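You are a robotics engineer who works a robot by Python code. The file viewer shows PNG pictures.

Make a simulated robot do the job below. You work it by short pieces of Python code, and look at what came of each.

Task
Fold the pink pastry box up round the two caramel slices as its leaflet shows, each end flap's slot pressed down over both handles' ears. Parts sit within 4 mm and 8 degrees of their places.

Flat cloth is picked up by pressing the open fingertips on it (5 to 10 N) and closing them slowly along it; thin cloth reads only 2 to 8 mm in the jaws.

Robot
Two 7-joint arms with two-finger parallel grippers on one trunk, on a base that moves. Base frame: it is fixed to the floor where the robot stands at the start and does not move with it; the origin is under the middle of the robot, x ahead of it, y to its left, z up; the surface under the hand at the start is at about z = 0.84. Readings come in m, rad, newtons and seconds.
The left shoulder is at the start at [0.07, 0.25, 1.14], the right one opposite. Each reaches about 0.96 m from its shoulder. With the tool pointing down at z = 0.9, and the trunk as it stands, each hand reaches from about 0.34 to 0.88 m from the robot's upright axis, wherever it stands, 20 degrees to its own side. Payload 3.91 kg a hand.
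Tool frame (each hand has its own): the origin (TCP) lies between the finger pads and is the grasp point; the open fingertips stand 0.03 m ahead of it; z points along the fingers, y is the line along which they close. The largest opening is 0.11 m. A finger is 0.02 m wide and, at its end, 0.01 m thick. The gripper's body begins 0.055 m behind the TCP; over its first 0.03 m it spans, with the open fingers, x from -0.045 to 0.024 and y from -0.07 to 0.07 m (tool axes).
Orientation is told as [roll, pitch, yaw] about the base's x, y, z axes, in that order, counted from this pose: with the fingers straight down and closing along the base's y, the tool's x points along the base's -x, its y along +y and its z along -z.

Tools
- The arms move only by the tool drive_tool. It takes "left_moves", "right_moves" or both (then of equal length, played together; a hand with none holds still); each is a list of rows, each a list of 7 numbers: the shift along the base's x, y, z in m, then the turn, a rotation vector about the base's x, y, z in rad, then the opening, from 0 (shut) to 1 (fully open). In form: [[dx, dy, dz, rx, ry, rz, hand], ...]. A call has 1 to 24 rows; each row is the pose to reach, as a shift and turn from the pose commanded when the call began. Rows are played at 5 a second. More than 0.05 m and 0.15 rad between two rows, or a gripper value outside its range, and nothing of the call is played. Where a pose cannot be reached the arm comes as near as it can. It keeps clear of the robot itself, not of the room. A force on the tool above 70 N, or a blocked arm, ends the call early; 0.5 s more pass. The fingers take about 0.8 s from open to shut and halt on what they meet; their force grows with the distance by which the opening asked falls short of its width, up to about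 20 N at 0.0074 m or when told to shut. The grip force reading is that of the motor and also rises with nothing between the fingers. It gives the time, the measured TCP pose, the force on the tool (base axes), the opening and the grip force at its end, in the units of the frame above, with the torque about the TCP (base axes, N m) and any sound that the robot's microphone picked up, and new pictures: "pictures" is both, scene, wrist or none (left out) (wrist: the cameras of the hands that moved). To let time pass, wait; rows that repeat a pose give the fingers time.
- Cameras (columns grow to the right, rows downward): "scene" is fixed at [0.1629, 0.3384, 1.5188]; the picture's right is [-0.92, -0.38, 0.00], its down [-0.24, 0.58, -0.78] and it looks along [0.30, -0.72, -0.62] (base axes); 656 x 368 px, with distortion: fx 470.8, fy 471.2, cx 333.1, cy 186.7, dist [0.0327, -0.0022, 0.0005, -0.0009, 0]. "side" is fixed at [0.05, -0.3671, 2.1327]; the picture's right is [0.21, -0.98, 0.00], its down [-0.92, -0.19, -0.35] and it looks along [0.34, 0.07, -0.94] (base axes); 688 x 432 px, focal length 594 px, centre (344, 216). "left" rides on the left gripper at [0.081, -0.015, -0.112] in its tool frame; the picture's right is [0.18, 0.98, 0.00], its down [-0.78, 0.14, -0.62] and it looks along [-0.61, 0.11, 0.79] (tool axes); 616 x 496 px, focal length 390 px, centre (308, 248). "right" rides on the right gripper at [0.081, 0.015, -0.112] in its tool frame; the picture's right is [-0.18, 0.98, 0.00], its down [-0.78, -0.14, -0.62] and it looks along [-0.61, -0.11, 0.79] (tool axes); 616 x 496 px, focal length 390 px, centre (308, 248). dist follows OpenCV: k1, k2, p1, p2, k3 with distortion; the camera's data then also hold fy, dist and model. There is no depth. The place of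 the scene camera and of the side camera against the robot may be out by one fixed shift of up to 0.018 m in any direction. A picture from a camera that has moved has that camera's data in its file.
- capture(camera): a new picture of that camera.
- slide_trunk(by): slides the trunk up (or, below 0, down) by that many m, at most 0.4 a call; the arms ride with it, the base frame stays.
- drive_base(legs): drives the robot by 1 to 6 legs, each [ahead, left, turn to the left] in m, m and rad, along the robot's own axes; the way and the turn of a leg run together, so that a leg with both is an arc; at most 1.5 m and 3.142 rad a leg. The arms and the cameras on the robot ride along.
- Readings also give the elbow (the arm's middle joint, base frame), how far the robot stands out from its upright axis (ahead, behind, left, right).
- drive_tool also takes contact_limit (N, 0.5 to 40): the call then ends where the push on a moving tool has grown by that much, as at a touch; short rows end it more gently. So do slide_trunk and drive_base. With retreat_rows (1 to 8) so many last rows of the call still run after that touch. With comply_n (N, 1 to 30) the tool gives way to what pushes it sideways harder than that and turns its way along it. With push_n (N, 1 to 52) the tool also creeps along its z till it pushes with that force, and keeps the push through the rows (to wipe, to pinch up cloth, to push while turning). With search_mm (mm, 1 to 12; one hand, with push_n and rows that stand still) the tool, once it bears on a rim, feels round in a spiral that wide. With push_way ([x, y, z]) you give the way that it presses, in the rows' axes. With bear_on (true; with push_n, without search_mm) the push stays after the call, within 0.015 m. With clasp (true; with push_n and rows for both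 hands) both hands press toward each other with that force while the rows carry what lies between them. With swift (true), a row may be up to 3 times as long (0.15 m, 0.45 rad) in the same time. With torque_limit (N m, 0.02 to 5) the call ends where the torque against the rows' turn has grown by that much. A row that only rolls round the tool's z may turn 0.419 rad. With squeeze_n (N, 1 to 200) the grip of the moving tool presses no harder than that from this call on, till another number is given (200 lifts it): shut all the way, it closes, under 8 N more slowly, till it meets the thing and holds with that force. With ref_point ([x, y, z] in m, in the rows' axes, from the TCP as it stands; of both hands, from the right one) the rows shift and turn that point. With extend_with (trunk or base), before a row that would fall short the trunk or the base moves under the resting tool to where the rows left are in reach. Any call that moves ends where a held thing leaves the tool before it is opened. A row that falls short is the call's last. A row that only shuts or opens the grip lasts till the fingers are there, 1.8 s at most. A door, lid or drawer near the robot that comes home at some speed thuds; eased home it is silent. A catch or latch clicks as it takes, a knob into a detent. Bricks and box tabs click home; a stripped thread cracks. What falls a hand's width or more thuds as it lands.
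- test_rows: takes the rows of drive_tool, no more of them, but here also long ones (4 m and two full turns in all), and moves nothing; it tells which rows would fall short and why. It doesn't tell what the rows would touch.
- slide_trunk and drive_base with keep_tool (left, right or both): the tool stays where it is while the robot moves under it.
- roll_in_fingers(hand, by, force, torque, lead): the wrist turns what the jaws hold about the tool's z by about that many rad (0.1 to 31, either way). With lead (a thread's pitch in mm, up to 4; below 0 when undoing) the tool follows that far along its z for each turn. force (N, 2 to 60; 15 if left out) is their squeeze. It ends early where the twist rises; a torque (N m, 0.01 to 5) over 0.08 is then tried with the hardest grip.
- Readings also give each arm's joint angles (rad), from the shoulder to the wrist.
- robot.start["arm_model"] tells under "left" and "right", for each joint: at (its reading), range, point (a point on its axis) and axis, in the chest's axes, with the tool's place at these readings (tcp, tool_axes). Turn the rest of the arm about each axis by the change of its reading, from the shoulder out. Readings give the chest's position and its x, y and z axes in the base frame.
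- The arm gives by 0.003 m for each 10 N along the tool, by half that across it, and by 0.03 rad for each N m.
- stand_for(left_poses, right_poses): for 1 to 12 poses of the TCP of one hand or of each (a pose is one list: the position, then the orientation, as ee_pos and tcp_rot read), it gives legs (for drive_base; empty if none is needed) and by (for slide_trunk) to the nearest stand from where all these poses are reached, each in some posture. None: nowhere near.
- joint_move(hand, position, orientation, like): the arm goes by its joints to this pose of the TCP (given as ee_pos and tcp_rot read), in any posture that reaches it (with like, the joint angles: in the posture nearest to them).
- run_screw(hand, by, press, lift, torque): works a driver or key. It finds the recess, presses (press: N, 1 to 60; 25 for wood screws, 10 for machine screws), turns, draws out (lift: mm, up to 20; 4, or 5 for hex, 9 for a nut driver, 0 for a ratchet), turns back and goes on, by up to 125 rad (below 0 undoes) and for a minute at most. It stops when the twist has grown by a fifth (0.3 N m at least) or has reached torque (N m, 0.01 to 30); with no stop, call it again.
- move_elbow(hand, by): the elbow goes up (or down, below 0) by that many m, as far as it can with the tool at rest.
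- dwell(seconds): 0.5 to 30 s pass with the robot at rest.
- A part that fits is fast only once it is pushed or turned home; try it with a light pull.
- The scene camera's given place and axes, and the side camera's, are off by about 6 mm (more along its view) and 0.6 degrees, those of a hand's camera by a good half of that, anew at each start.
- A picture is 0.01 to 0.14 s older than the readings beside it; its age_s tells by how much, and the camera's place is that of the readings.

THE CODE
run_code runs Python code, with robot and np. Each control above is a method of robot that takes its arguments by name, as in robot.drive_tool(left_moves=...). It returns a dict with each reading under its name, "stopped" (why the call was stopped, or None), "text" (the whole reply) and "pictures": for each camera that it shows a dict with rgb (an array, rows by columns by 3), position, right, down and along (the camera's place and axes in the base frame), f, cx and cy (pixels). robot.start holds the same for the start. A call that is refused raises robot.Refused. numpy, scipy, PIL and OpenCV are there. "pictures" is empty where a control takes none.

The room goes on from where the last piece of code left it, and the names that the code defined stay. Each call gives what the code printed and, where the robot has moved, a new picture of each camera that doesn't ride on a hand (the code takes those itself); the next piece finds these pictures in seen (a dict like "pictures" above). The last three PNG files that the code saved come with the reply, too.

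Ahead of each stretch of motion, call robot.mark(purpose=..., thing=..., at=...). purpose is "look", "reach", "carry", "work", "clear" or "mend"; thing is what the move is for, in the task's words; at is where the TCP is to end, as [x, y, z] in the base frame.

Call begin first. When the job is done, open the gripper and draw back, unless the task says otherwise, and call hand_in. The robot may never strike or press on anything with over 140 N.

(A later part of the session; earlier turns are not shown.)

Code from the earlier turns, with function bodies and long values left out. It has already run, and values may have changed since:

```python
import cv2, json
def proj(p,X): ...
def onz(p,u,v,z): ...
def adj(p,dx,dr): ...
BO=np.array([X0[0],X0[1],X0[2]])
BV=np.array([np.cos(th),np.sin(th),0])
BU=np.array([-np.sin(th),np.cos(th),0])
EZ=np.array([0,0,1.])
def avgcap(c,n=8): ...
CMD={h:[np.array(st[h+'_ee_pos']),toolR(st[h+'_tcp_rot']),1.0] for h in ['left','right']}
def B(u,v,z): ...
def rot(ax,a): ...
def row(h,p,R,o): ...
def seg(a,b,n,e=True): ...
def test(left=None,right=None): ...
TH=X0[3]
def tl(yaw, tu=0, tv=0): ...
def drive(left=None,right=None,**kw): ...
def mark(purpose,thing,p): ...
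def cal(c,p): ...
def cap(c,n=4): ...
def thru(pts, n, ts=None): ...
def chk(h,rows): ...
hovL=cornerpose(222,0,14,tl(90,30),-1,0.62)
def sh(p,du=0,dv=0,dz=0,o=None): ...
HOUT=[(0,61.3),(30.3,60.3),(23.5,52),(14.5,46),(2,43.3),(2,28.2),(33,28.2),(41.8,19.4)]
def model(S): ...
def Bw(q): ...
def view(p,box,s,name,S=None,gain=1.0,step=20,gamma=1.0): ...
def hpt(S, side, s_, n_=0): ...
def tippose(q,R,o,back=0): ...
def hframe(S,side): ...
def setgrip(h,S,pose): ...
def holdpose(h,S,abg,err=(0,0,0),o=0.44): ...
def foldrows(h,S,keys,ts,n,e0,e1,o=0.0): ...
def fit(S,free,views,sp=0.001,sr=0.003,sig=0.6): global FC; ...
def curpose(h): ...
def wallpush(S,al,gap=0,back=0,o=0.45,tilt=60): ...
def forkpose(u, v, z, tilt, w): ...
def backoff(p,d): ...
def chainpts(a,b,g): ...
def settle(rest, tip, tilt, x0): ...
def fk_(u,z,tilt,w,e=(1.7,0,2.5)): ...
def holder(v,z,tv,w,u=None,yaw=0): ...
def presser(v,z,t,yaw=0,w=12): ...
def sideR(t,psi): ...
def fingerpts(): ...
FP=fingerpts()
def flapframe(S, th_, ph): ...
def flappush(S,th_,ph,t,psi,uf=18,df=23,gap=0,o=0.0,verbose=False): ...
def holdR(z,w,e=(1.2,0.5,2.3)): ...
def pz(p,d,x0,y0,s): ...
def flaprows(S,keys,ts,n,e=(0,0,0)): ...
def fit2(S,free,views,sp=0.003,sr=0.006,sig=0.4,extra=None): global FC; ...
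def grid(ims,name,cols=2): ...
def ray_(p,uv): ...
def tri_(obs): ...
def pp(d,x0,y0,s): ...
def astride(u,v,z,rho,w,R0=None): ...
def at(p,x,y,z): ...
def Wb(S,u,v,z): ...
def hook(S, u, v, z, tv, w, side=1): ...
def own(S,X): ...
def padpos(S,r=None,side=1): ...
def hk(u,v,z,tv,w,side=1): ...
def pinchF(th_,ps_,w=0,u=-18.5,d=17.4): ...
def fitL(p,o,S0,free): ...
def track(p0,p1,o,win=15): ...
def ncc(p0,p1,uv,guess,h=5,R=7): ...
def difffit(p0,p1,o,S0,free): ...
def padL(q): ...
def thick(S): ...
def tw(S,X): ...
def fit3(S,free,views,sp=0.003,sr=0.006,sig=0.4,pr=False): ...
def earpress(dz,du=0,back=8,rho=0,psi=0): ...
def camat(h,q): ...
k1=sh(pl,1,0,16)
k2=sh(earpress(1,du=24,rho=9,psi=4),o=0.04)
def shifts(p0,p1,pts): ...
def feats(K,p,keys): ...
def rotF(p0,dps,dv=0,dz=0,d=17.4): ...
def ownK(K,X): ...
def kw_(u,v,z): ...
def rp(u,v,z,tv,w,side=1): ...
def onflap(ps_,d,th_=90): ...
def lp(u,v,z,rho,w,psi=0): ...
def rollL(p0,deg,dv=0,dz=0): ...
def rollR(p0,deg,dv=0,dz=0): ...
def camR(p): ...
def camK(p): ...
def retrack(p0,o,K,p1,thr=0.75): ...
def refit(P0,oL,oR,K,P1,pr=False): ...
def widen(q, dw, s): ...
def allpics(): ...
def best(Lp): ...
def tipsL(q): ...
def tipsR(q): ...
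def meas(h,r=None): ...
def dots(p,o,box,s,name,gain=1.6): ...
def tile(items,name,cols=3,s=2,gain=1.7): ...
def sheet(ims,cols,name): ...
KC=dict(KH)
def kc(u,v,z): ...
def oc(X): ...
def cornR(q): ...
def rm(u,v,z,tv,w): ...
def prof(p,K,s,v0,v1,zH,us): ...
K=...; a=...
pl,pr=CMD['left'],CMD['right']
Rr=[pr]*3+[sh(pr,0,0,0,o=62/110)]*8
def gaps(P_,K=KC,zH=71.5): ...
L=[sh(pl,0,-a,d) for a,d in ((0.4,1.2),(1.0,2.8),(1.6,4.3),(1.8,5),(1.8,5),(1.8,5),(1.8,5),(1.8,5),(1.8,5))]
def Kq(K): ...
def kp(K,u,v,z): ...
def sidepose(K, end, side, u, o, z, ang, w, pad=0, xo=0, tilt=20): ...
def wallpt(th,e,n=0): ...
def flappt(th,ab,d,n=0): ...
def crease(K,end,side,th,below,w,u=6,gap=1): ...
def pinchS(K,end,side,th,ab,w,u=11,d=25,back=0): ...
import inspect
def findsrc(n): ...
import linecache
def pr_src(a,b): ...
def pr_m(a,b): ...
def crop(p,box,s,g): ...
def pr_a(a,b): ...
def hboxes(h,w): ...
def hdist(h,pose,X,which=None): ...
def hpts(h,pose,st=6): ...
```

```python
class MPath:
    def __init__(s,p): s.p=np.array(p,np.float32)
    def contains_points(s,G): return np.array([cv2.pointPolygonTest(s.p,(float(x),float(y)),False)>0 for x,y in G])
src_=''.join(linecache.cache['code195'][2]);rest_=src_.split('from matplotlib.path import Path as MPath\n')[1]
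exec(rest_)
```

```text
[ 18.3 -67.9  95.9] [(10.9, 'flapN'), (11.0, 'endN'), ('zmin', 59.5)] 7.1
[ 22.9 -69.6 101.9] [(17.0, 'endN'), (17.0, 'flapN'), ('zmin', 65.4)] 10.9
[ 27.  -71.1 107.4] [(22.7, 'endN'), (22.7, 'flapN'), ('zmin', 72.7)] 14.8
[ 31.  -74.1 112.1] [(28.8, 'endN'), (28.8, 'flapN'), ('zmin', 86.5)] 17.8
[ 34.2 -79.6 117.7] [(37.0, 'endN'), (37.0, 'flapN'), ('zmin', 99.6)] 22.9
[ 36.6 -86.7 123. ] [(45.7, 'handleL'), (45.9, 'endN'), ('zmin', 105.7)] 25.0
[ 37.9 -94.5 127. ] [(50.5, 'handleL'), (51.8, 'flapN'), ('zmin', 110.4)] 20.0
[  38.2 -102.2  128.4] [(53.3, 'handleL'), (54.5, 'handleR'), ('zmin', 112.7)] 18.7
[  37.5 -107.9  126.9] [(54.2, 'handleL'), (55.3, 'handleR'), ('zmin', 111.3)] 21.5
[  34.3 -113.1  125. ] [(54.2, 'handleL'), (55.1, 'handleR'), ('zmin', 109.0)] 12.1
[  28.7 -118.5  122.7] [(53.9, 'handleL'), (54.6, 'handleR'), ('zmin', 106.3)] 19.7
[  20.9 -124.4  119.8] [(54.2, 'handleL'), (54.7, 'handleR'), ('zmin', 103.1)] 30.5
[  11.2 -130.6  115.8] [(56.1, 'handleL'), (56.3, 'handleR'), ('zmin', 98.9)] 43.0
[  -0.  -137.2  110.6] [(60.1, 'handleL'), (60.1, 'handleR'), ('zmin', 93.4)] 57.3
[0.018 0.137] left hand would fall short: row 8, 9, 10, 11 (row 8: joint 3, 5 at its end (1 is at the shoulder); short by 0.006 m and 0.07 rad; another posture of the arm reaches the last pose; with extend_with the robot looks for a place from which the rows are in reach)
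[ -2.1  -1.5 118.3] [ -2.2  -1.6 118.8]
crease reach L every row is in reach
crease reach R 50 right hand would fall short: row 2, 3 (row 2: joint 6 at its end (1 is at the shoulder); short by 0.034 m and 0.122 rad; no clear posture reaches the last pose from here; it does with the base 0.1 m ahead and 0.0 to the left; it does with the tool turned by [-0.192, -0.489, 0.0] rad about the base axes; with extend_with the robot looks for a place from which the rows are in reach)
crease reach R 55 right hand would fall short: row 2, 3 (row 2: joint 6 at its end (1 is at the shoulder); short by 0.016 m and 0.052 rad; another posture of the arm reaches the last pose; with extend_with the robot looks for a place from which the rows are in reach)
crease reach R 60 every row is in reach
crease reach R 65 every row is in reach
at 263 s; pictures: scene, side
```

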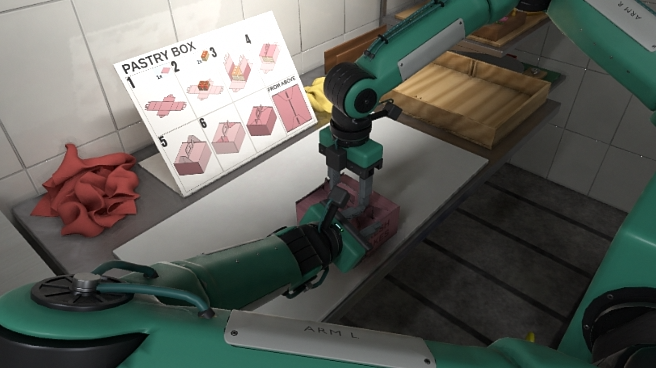

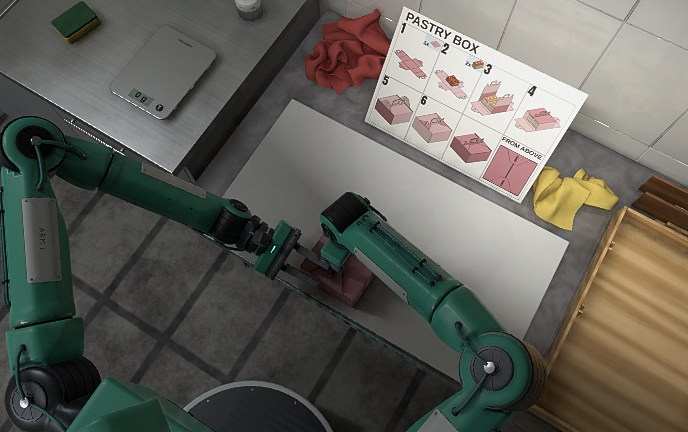

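```python
def crs(K,end,side,th,e,n_out,w,tilt,u=8):
    # ref: leading corner of the outer pad, at (e,n_out) in wall axes and u mm to the hand's side
    return sidepose(K,end,side,u,*wallpt(th,e,n_out),th,w,1,-10,tilt)
openp={**sidepts(K,1,47,107,60),**sidepts(K,-1,45,106,50),**cakepts(K)}
for tilt in (20,35,50,65,80):
    hv=crs(K,-1,1,55,122,6,32,tilt);lo=crs(K,-1,1,55,47,1,4,tilt)
    a=CMD['left'];k1=sh(backoff(a,14),0,-3,12);mid=sh(seg(k1,hv,2,False)[0],6,-4,16)
    L=thru([a,k1,mid,hv],12,[0,0.22,0.6,1])
    print(tilt,chk('left',L),test(L+[lo])[:150],'hh',min(hh(q,Rr[min(i,7)]) for i,q in enumerate(L)),'open sides',clr('left',hv,openp),clr('left',lo,openp))
```

```text
20 [0.012 0.029] every row is in reach hh 7.7 open sides [(16.5, 'handleL'), (28.3, 'lidL'), ('zmin', 60.4)] [(-10.2, 'lidL'), (1.8, 'handleL'), ('zmin', -6.2)]
35 [0.013 0.039] every row is in reach hh 7.9 open sides [(38.3, 'handleL'), (51.6, 'lidL'), ('zmin', 80.0)] [(-8.5, 'lidL'), (1.8, 'handleL'), ('zmin', 13.4)]
50 [0.014 0.063] every row is in reach hh 8.1 open sides [(61.9, 'handleL'), (74.0, 'lidL'), ('zmin', 88.5)] [(2.1, 'lidL'), (5.9, 'handleL'), ('zmin', 30.0)]
65 [0.014 0.089] every row is in reach hh 8.5 open sides [(85.0, 'handleL'), (94.0, 'cake'), ('zmin', 88.5)] [(25.5, 'lidL'), (28.9, 'handleL'), ('zmin', 30.0)]
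80 [0.015 0.116] every row is in reach hh 8.7 open sides [(94.0, 'cake'), (95.1, 'lidL'), ('zmin', 88.5)] [(33.9, 'cake'), (49.4, 'lidL'), ('zmin', 30.0)]
at 263 s; pictures: scene, side
```

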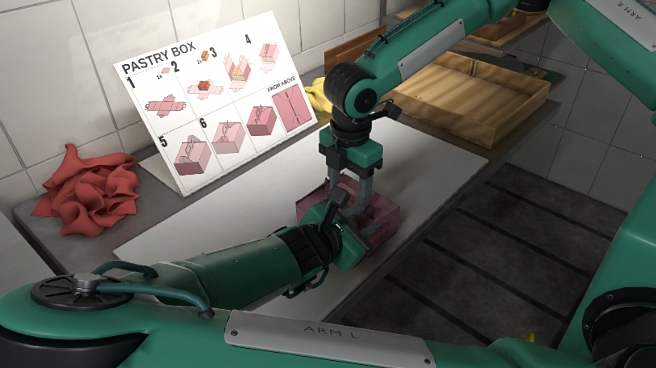

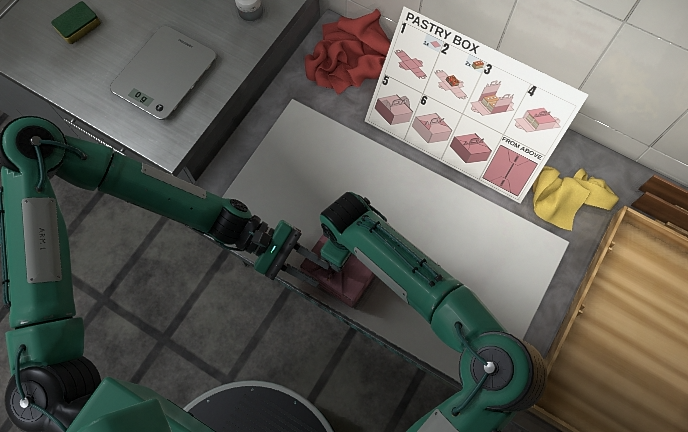

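```python
hovL=crs(K,-1,1,55,122,6,32,65,10)
a=CMD['left'];k1=sh(backoff(a,14),0,-3,12);mid=sh(seg(k1,hovL,2,False)[0],6,-4,16)
L=thru([a,k1,mid,hovL],11,[0,0.22,0.6,1])
pr=CMD['right']
Rr=[sh(pr,1.0*k,0.3*k,7.5*k) for k in (0.15,0.45,0.8,1)];Rr+=[sh(Rr[-1],o=w/110) for w in (57,52,48,48,48,48,48)]
tt=test(L,Rr);print(chk('left',L),tt);assert 'every row' in tt
mark('mend','handles and end flaps of the box',Rr[-1][0])
r=drive(left=L,right=Rr)
Q1={c:cap(c,4) for c in ('left','right')}
view(Q1['left'],(0,0,616,350),2,'l.png',None,1.6);view(Q1['right'],(0,0,616,350),2,'r.png',None,1.8)
```

```text
[0.015 0.097] every row is in reach
t 266.1 stopped: None
left B [  26.  -155.   130.8] z [-0.446  0.502 -0.741] y [ 0.041 -0.815 -0.577] F [-0.63  0.32 -0.7 ] T [-0.003 -0.009 -0.01 ] w 0.0315 g 0.0 q [ 2.02  0.51 -2.06  2.5  -2.38  0.97  0.57]
right B [  2.7  -5.3 125.5] z [-0.003  0.008 -1.   ] y [ 0.055 -0.998 -0.008] F [-0.85  0.92  0.7 ] T [ 0.126 -0.001 -0.07 ] w 0.0554 g 17.9 q [ 1.99  0.23 -2.03  1.66  1.96 -1.21 -0.26]
  > left joints allow a turn about the tool's z of: [4.363, -3.665]
  > right joints allow a turn about the tool's z of: [3.665, -2.793]
   left err [ 0.9 -0.1  1.3] [-0.005  0.002  0.005]
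   right err [0.6 0.1 1.1] [-0.008 -0.003  0.001]
at 266 s; pictures: scene, side, l.png, r.png
```

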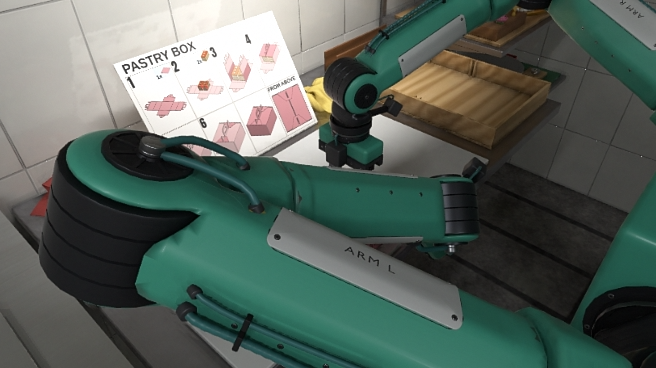

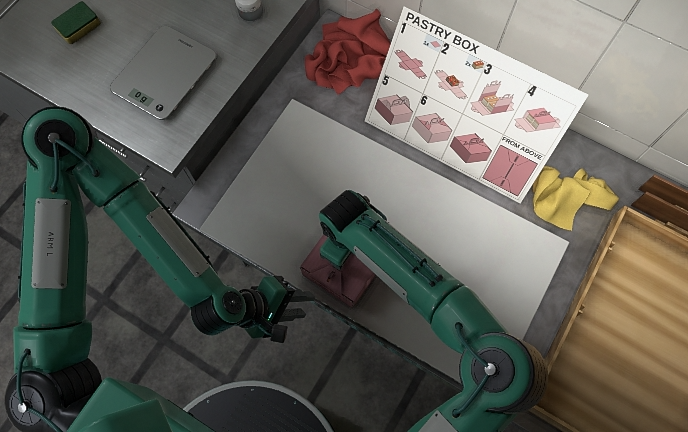

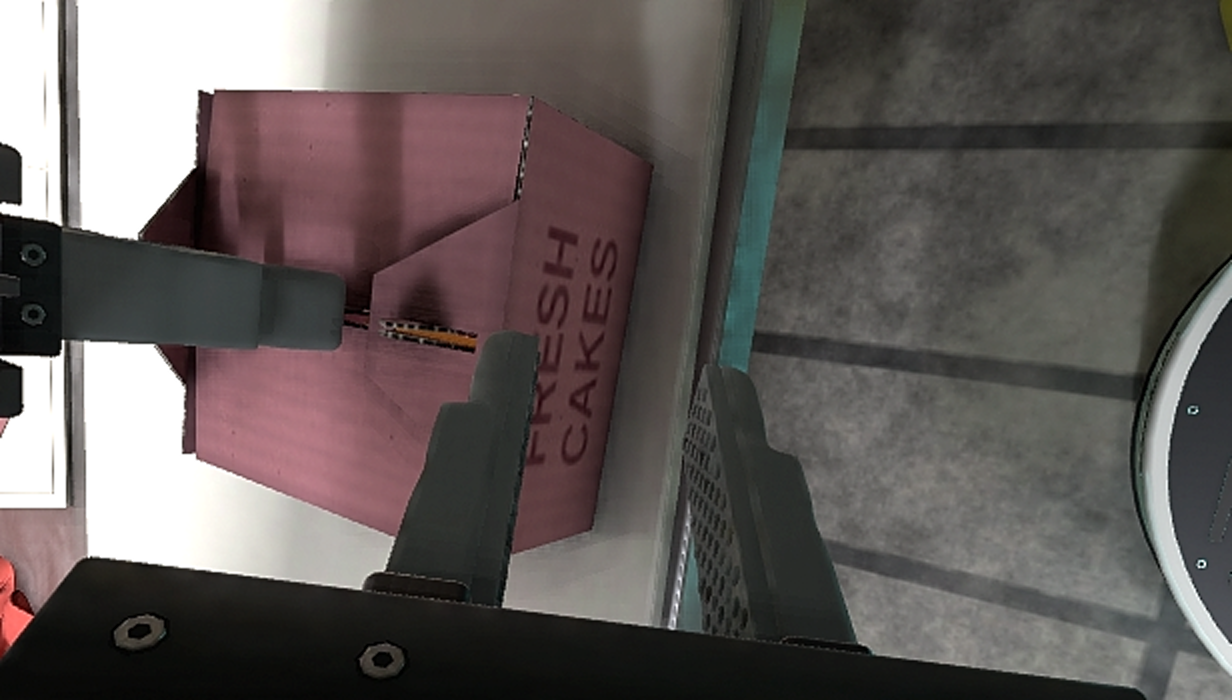

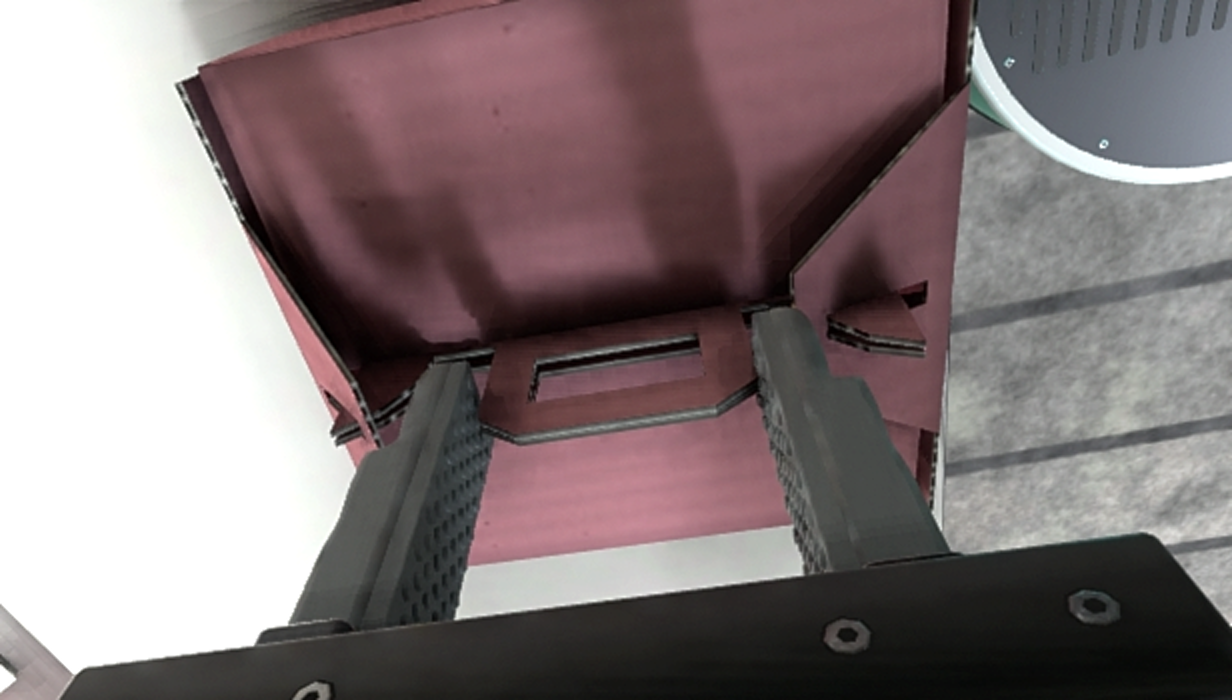

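```python
pr=CMD['right'];PRtop=list(pr)
e=sh(pr,0,0,-13.5)
mark('mend','end flaps, lifted off the ears for creasing',e[0])
r=drive(right=seg(pr,e,6)+[e]*3,contact_limit=9)
Q2={c:cap(c,4) for c in ('left','right','side')}
view(Q2['left'],(0,0,616,350),2,'l.png',None,1.6);view(Q2['right'],(0,0,616,350),2,'r.png',None,1.8)
```

```text
t 268.0 stopped: None
right B [  1.7  -5.3 112.2] z [-0.004  0.007 -1.   ] y [ 0.053 -0.999 -0.007] F [ 0.12 -1.2   1.2 ] T [ 0.155  0.021 -0.01 ] w 0.0554 g 18.1 q [ 1.97  0.23 -2.04  1.66  1.94 -1.19 -0.25]
  > left_mean force: [0.2, 0.09, 0.04]
  > right_mean force: [-0.24, 0.25, 0.95]
  > right joints allow a turn about the tool's z of: [3.665, -2.793]
   right err [-0.4  0.1  1.3] [-0.007 -0.004  0.003]
at 268 s; pictures: scene, side, l.png, r.png
```

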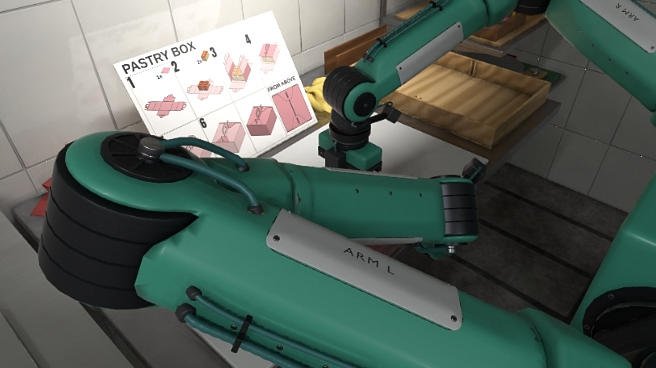

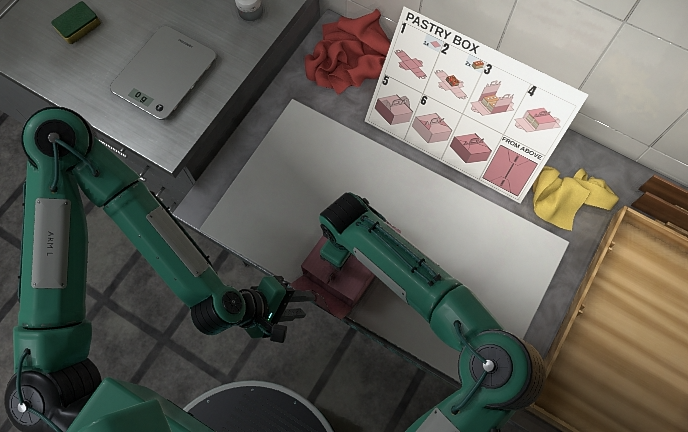

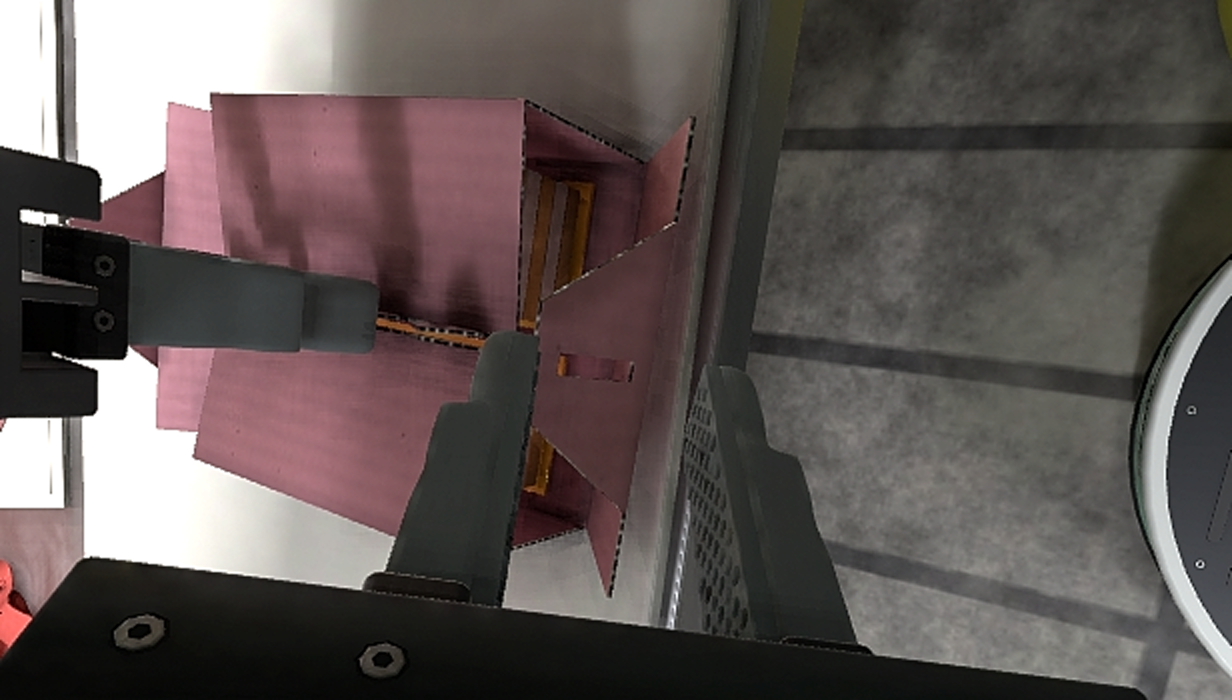

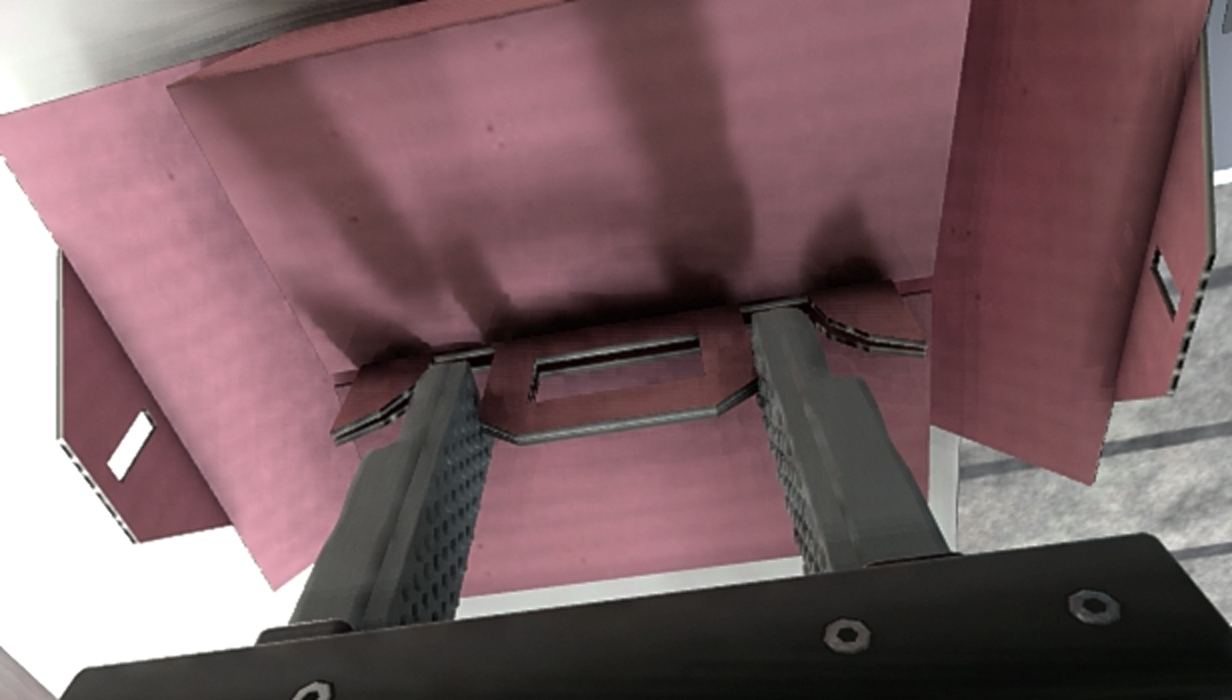

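```python
oL=pp({('w',-1,1):(212,94),('w',-1,-1):(525,100),('w',1,1):(194,457),('ew',-1,1):(168,102),('ew',1,1):(157,428),('fb',-1,1):(165,171),('fb',1,1):(158,366),
 ('ew',-1,-1):(694,118),('ew',1,-1):(611,596),('fb',-1,-1):(679,222),('fb',1,-1):(625,512),('ft',-1,-1):(541,299),('b',-1,-1):(647,163),('b',1,-1):(585,528)},0,0,2)
oR=pp({('w',1,1):(167,88),('ew',-1,1):(276,591),('fb',1,1):(61,251),('fb',-1,1):(232,526),('ft',1,1):(60,439),('ft',-1,1):(136,542),('ew',-1,-1):(1094,485),('fb',-1,-1):(1114,403),('ft',-1,-1):(1172,394),('ft',1,-1):(1214,256),
 ('ear',-1,1):(336,443),('ear',-1,-1):(925,354),('top',-1,1):(517,443),('top',-1,-1):(719,414)},0,0,2)
a_,b_=ik2((2,58.5))
T0=dict(du=3.2,dv=-4,dz=-1.5,yaw=-3.1,aL=a_,bL=b_,gL=93,aR=a_,bR=b_,gR=91,eF=50,fF=115,eN=50,fN=105)
T1=fit(T0,['du','dv','dz','yaw','aL','aR','bR','eF','fF','eN','fN'],[(Q2['left'],oL),(Q2['right'],oR)],sp=0.002,sr=0.005)
print('rel far %.1f near %.1f'%(T1['fF']-T1['eF'],T1['fN']-T1['eN']))
view(FC[0],(0,0,616,350),2,'l.png',T1,1.6);view(FC[1],(0,0,616,350),2,'r.png',T1,1.8)
```

```text
rms 26.21 {'du': '-0.6+-1.5', 'dv': '-31.4+-1.5', 'dz': '85.9+-1.5', 'yaw': '-27.9+-0.2', 'aL': '63.2+-0.4', 'aR': '85.7+-0.2', 'bR': '202.6+-0.2', 'eF': '83.0+-0.1', 'fF': '77.3+-0.2', 'eN': '54.0+-0.2', 'fN': '-61.6+-0.6'} [   2.7   38.    54.4   13.9    4.2  -76.6   -2.7  -38.   -54.5  228.  -161.1   93.1]
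rel far -5.6 near -115.6
at 268 s; pictures: l.png, r.png
```

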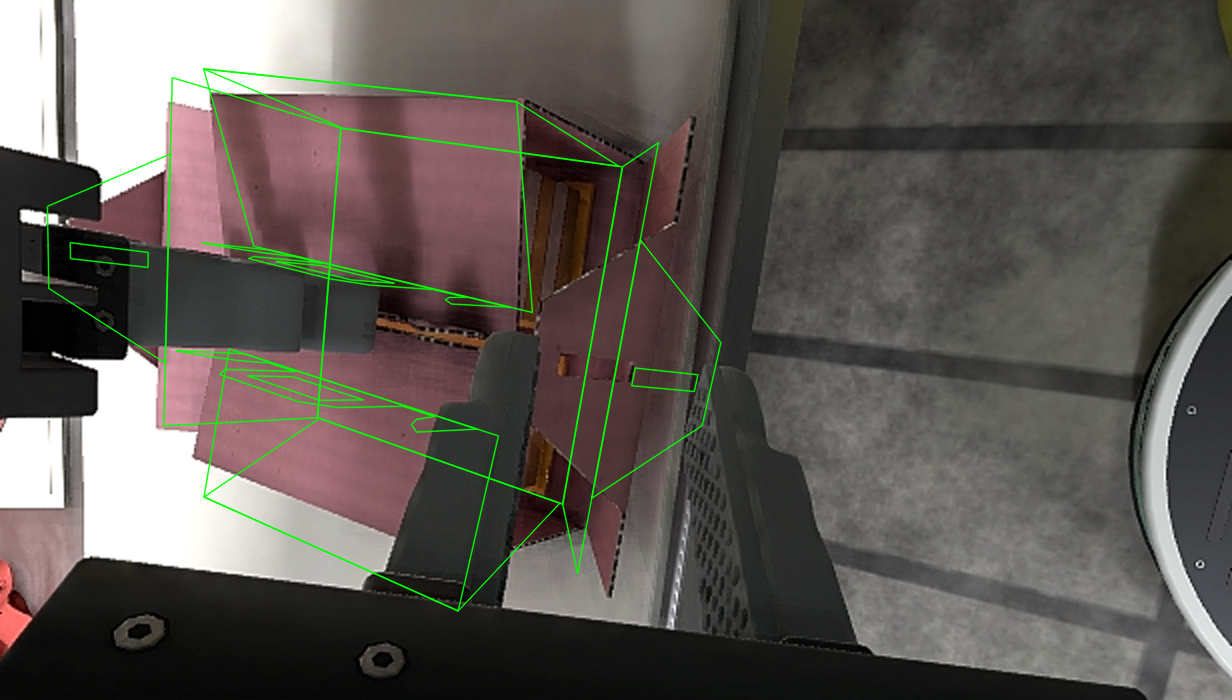

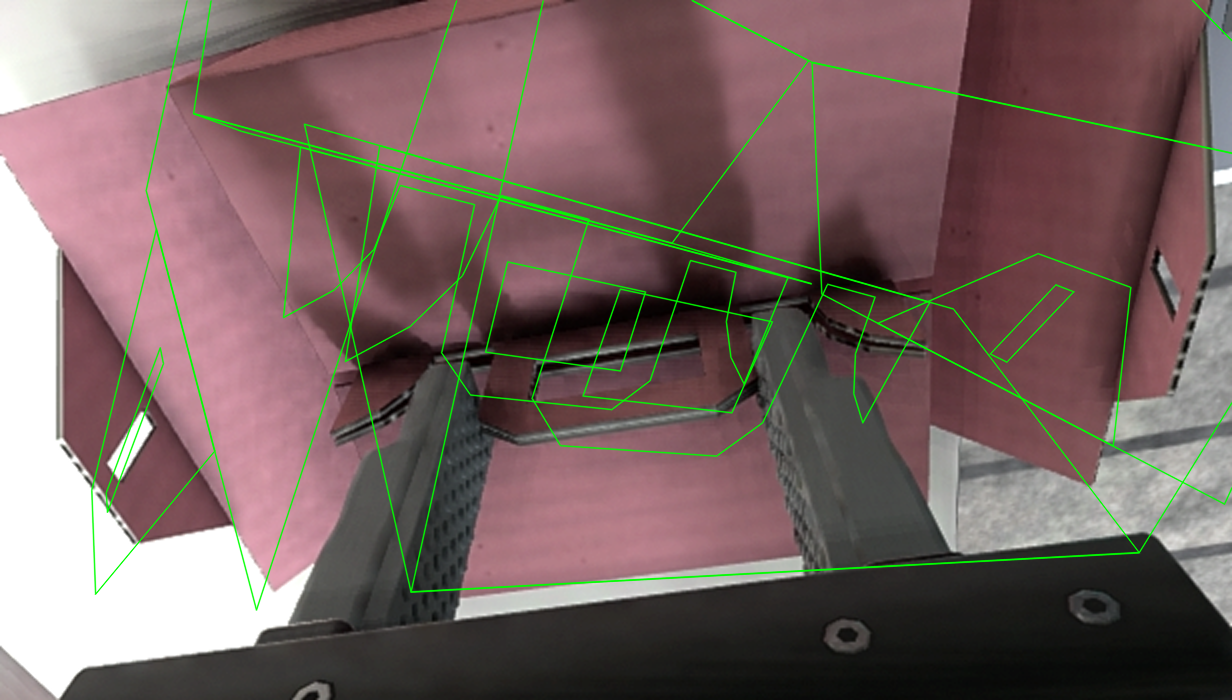

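```python
oR={(k[0],-k[1],k[2]):v for k,v in oR.items()}
T1=fit(T0,['du','dv','dz','yaw','aL','bL','aR','eF','fF','eN','fN'],[(Q2['left'],oL),(Q2['right'],oR)],sp=0.002,sr=0.005)
print('rel far %.1f near %.1f'%(T1['fF']-T1['eF'],T1['fN']-T1['eN']))
view(FC[0],(0,0,616,350),2,'l.png',T1,1.6);view(FC[1],(0,0,616,350),2,'r.png',T1,1.8)
```

```text
rms 0.63 {'du': '2.3+-1.5', 'dv': '-3.8+-1.4', 'dz': '-0.7+-1.5', 'yaw': '-3.2+-0.2', 'aL': '89.7+-0.2', 'bL': '188.7+-0.3', 'aR': '89.9+-0.2', 'eF': '51.2+-0.4', 'fF': '100.4+-0.3', 'eN': '51.2+-0.2', 'fN': '108.3+-0.3'} [ 0.1 -0.3 -0.2 -0.1 -0.1 -0.  -0.1  0.3  0.2 -0.2 -1.  -0.1]
rel far 49.2 near 57.0
at 268 s; pictures: l.png, r.png
```

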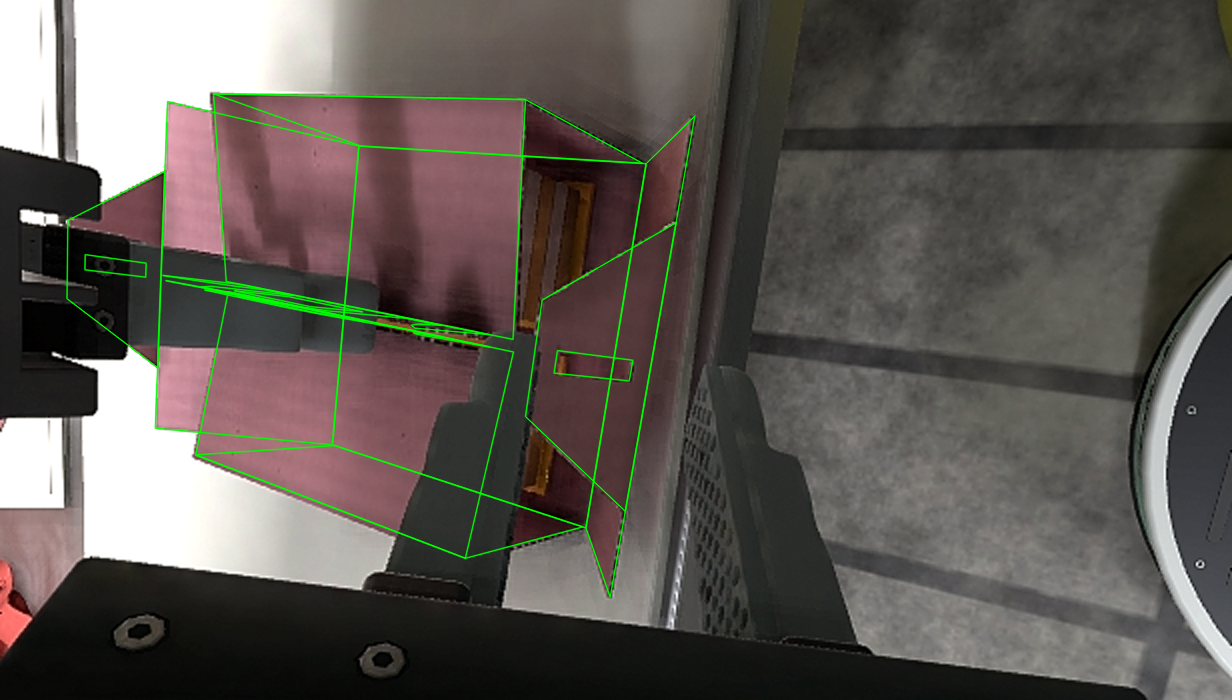

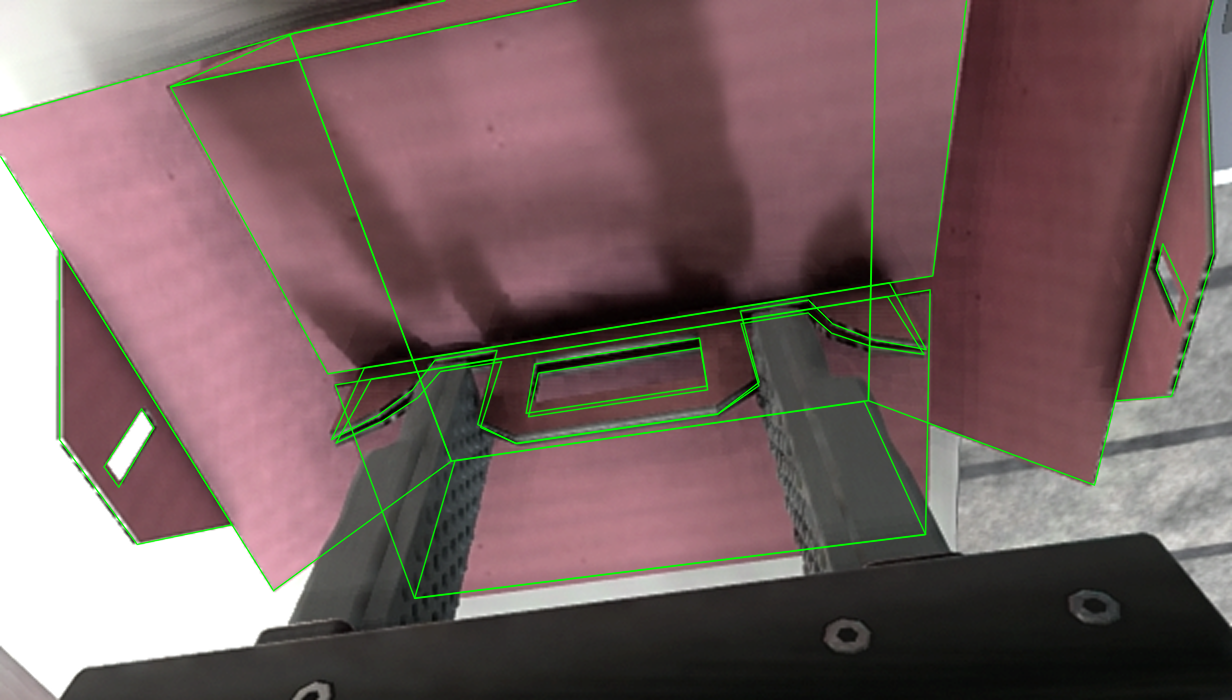

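```python
K.update(du=2.8,dv=-3.9,dz=-0.5,yaw=-3.15)
def creasepose(K,end,side,th,tilt,u,a,rel,w=None,gap=3,lift=0,d=35):
    # wall at a, flap folded by rel; the inner fingertip bears on the flap's outer face. Axes e,n belong to the tool's angle th
    c=72.7*np.array([np.cos(np.radians(a-th)),-np.sin(np.radians(a-th))]);ps=np.radians(a+rel-th)
    dv_=np.array([np.cos(ps),-np.sin(ps)]);no=np.array([-np.sin(ps)*-1,np.cos(ps)]);no=np.array([np.sin(ps),np.cos(ps)])
    if ps<np.pi/2: q=c+d*dv_+0.75*no+[0,10.5]
    else: q=c+(d-10.5)*dv_+0.75*no
    nmin=max(c[1],c[1]*q[0]/c[0])+0.75+gap
    w=nmin-q[1] if w is None else w
    e,n_out=q[0]+lift,q[1]+w
    if tilt==90: return topend(K,end,th,e,n_out,w,u),(round(e,1),round(n_out,1),round(w,1))
    return crs(K,end,side,th,e,n_out,w,tilt,u),(round(e,1),round(n_out,1),round(w,1))
entL,i1=creasepose(K,-1,1,56,65,10,51.2,57,30,lift=7);entR,i2=creasepose(K,1,-1,62,90,0,51.2,49.2,30,lift=9);print(i1,i2)
pr=CMD['right'];top=sh(pr,0.5,0,34.5)
R1=seg(pr,top,6)+[sh(top,o=58/110),sh(top,0,0,1,o=66/110),sh(top,0,0,5,o=66/110)]
m1=tipK(K,0,8,148,QK_(K)@tl(90,0,4),60);m2=tipK(K,0,80,146,QK_(K)@tl(90,0,20),40)
R1+=thru([R1[-1],m1,m2,backoff(entR,12),entR],13,[0,0.17,0.55,0.86,1])
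L1=[CMD['left']]*12+seg(CMD['left'],entL,10)
parts={**openp,**endpts(K,-1,51.2,108.3),**endpts(K,1,51.2,100.4)}
for i in range(8,22): print(oc(R1[i][0]+R1[i][1][:,2]*0.03),clr('right',R1[i],parts),clr('left',L1[i],parts),hh(L1[i],R1[i]))
print('left vs swinging side',[clr('left',CMD['left'],sidepts(K,1,a_,a_+60,a_+10))[0] for a_ in (80,60,40,20,5)])
print(chk('left',L1),chk('right',R1),test(L1,R1))
```

```text
(np.float64(101.5), np.float64(19.4), 30) (np.float64(108.3), np.float64(33.0), 30)
[ -0.7  -1.4 122.3] [(66.3, 'flapN'), (68.2, 'cake'), ('zmin', 120.3)] [(25.5, 'flapN'), (49.0, 'endN'), ('zmin', 88.5)] 48.1
[ -0.5   1.4 138.4] [(78.6, 'flapN'), (78.7, 'flapF'), ('zmin', 135.1)] [(25.5, 'flapN'), (49.0, 'endN'), ('zmin', 88.5)] 56.9
[ -0.4   6.8 148.3] [(80.4, 'flapF'), (90.2, 'handleL'), ('zmin', 143.8)] [(25.5, 'flapN'), (49.0, 'endN'), ('zmin', 88.5)] 69.0
[ -0.3  14.7 148.7] [(75.0, 'flapF'), (89.6, 'handleL'), ('zmin', 142.3)] [(25.5, 'flapN'), (49.0, 'endN'), ('zmin', 88.5)] 81.9
[ -0.3  27.6 148.6] [(65.8, 'flapF'), (88.9, 'handleL'), ('zmin', 140.3)] [(24.2, 'flapN'), (47.8, 'endN'), ('zmin', 87.1)] 100.2
[ -0.4  43.8 148.2] [(55.2, 'flapF'), (88.6, 'lidL'), ('zmin', 138.4)] [(22.5, 'flapN'), (46.1, 'endN'), ('zmin', 85.1)] 121.6
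[ -0.4  61.3 147.6] [(46.1, 'flapF'), (84.8, 'endF'), ('zmin', 136.5)] [(20.3, 'flapN'), (44.1, 'endN'), ('zmin', 82.8)] 144.3
[ -0.5  77.8 146.8] [(40.8, 'flapF'), (79.9, 'endF'), ('zmin', 134.6)] [(17.9, 'flapN'), (42.0, 'endN'), ('zmin', 80.1)] 166.2
[ -0.5  95.9 141.6] [(37.0, 'flapF'), (73.6, 'endF'), ('zmin', 128.8)] [(15.4, 'flapN'), (39.8, 'endN'), ('zmin', 77.4)] 185.4
[ -0.5 117.2 128.2] [(34.0, 'flapF'), (64.7, 'endF'), ('zmin', 114.9)] [(12.8, 'flapN'), (37.7, 'endN'), ('zmin', 74.6)] 205.7
[ -0.5 135.5 112.4] [(25.7, 'flapF'), (58.0, 'endF'), ('zmin', 98.8)] [(10.4, 'flapN'), (35.8, 'endN'), ('zmin', 71.9)] 223.6
[ -0.5 144.4  99.9] [(19.4, 'flapF'), (51.4, 'endF'), ('zmin', 86.0)] [(8.4, 'flapN'), (34.1, 'endN'), ('zmin', 69.6)] 233.1
[ -0.5 144.   92.9] [(14.0, 'flapF'), (44.5, 'endF'), ('zmin', 78.9)] [(7.1, 'flapN'), (32.8, 'endN'), ('zmin', 67.6)] 232.7
[ -0.5 138.8  87.9] [(7.0, 'flapF'), (38.4, 'endF'), ('zmin', 74.0)] [(6.4, 'flapN'), (31.9, 'endN'), ('zmin', 66.2)] 227.5
left vs swinging side [(46.7, 'lidL'), (70.8, 'lidL'), (96.4, 'handleL'), (129.4, 'lidL'), (134.7, 'wallL')]
[0.003 0.002] [0.026 0.057] right hand would fall short: row 20, 21 (row 20: joint 4, 6 at its end (1 is at the shoulder); short by 0.006 m and 0.017 rad; another posture of the arm reaches the last pose; with extend_with the robot looks for a place from which the rows are in reach)
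at 268 s; pictures: scene, side
```

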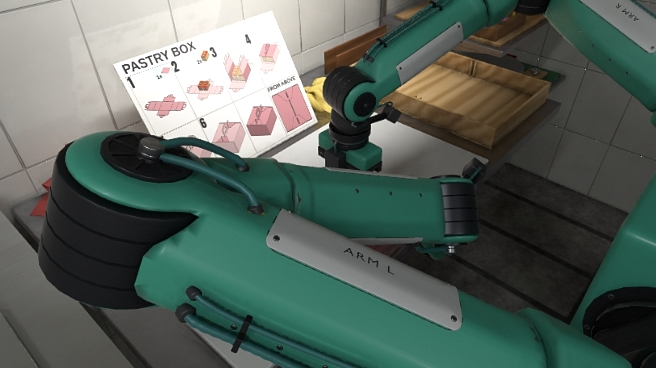

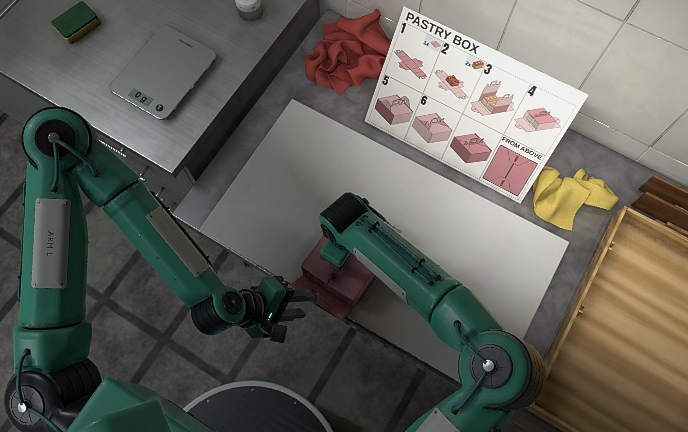

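```python
THR=65
entR,i2=creasepose(K,1,-1,THR,90,0,51.2,49.2,19,lift=9);print(i2)
R1=seg(pr,top,6)+[sh(top,o=58/110),sh(top,0,0,1,o=66/110),sh(top,0,0,5,o=66/110)]
m1=tipK(K,0,8,142,QK_(K)@tl(90,0,3),60);m2=tipK(K,0,75,138,QK_(K)@tl(90,0,15),36);m3=tipK(K,0,124,112,QK_(K)@tl(90,0,23),21)
R1+=thru([R1[-1],m1,m2,m3,entR],13,[0,0.16,0.5,0.8,1])
for i in range(12,22): print(oc(R1[i][0]+R1[i][1][:,2]*0.03),clr('right',R1[i],parts))
keysF=[(51.2,49.2),(62,60),(68,80),(68,105),(67,130),(66,150)]
fut=[creasepose(K,1,-1,THR,90,0,a_,r_,26)[0] for a_,r_ in keysF]
print(test(None,R1[::2]+[entR]+fut))
tt=test(L1,R1);print(chk('left',L1),chk('right',R1),tt);assert 'every row' in tt
mark('mend','far end flap, to crease it',entR[0])
r=drive(left=L1,right=R1)
Q3={c:cap(c,4) for c in ('left','right','side')}
T2=dict(T1,aL=47,bL=107,gL=60,aR=47,bR=107,gR=52)
view(Q3['left'],(0,0,616,350),2,'l.png',T2,1.6);view(Q3['right'],(0,0,616,350),2,'r.png',T2,1.8);view(Q3['side'],(250,180,430,340),5,'s.png',T2,1.5)
```

```text
(np.float64(108.6), np.float64(27.2), 19)
[ -0.3  32.5 141.9] [(59.5, 'flapF'), (86.3, 'cake'), ('zmin', 134.9)]
[ -0.4  50.4 140.8] [(47.9, 'flapF'), (85.0, 'endF'), ('zmin', 132.7)]
[ -0.4  67.7 139.5] [(39.1, 'flapF'), (77.9, 'endF'), ('zmin', 130.5)]
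[ -0.5  82.3 137.3] [(33.8, 'flapF'), (72.9, 'endF'), ('zmin', 127.7)]
[ -0.5  97.3 131.7] [(29.9, 'flapF'), (66.5, 'endF'), ('zmin', 121.8)]
[ -0.5 111.2 124. ] [(26.8, 'flapF'), (60.5, 'endF'), ('zmin', 113.8)]
[ -0.5 121.5 115.7] [(24.1, 'flapF'), (55.5, 'endF'), ('zmin', 105.6)]
[ -0.5 127.5 108.1] [(17.9, 'flapF'), (50.5, 'endF'), ('zmin', 97.9)]
[ -0.5 132.1 100.1] [(12.6, 'flapF'), (45.2, 'endF'), ('zmin', 89.8)]
[ -0.5 134.   91.6] [(6.7, 'flapF'), (39.1, 'endF'), ('zmin', 81.2)]
every row is in reach
[0.003 0.002] [0.019 0.047] every row is in reach
t 273.0 stopped: None
left B [  24.  -154.3  106.9] z [-0.445  0.49  -0.75 ] y [ 0.045 -0.824 -0.565] F [1.05 0.91 0.6 ] T [-0.006  0.013  0.02 ] w 0.0295 g 0.1 q [ 1.95  0.5  -2.08  2.48 -2.44  0.98  0.58]
right B [ -5.7 142.8 118.7] z [ 0.024 -0.413 -0.911] y [ 0.049 -0.909  0.413] F [-0.32 -0.95  0.6 ] T [-0.003 -0.009  0.   ] w 0.0199 g 0.1 q [ 1.68 -0.09 -1.95  0.52  2.22 -1.82 -0.93]
  > left joints allow a turn about the tool's z of: [4.363, -3.84]
  > right joints allow a turn about the tool's z of: [4.014, -2.094]
   left err [-0.7 -1.4  0.4] [-0.008  0.005  0.003]
   right err [-0.5  0.3  1.8] [-0.01  0.    0.  ]
at 273 s; pictures: scene, side, l.png, r.png, s.png
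```

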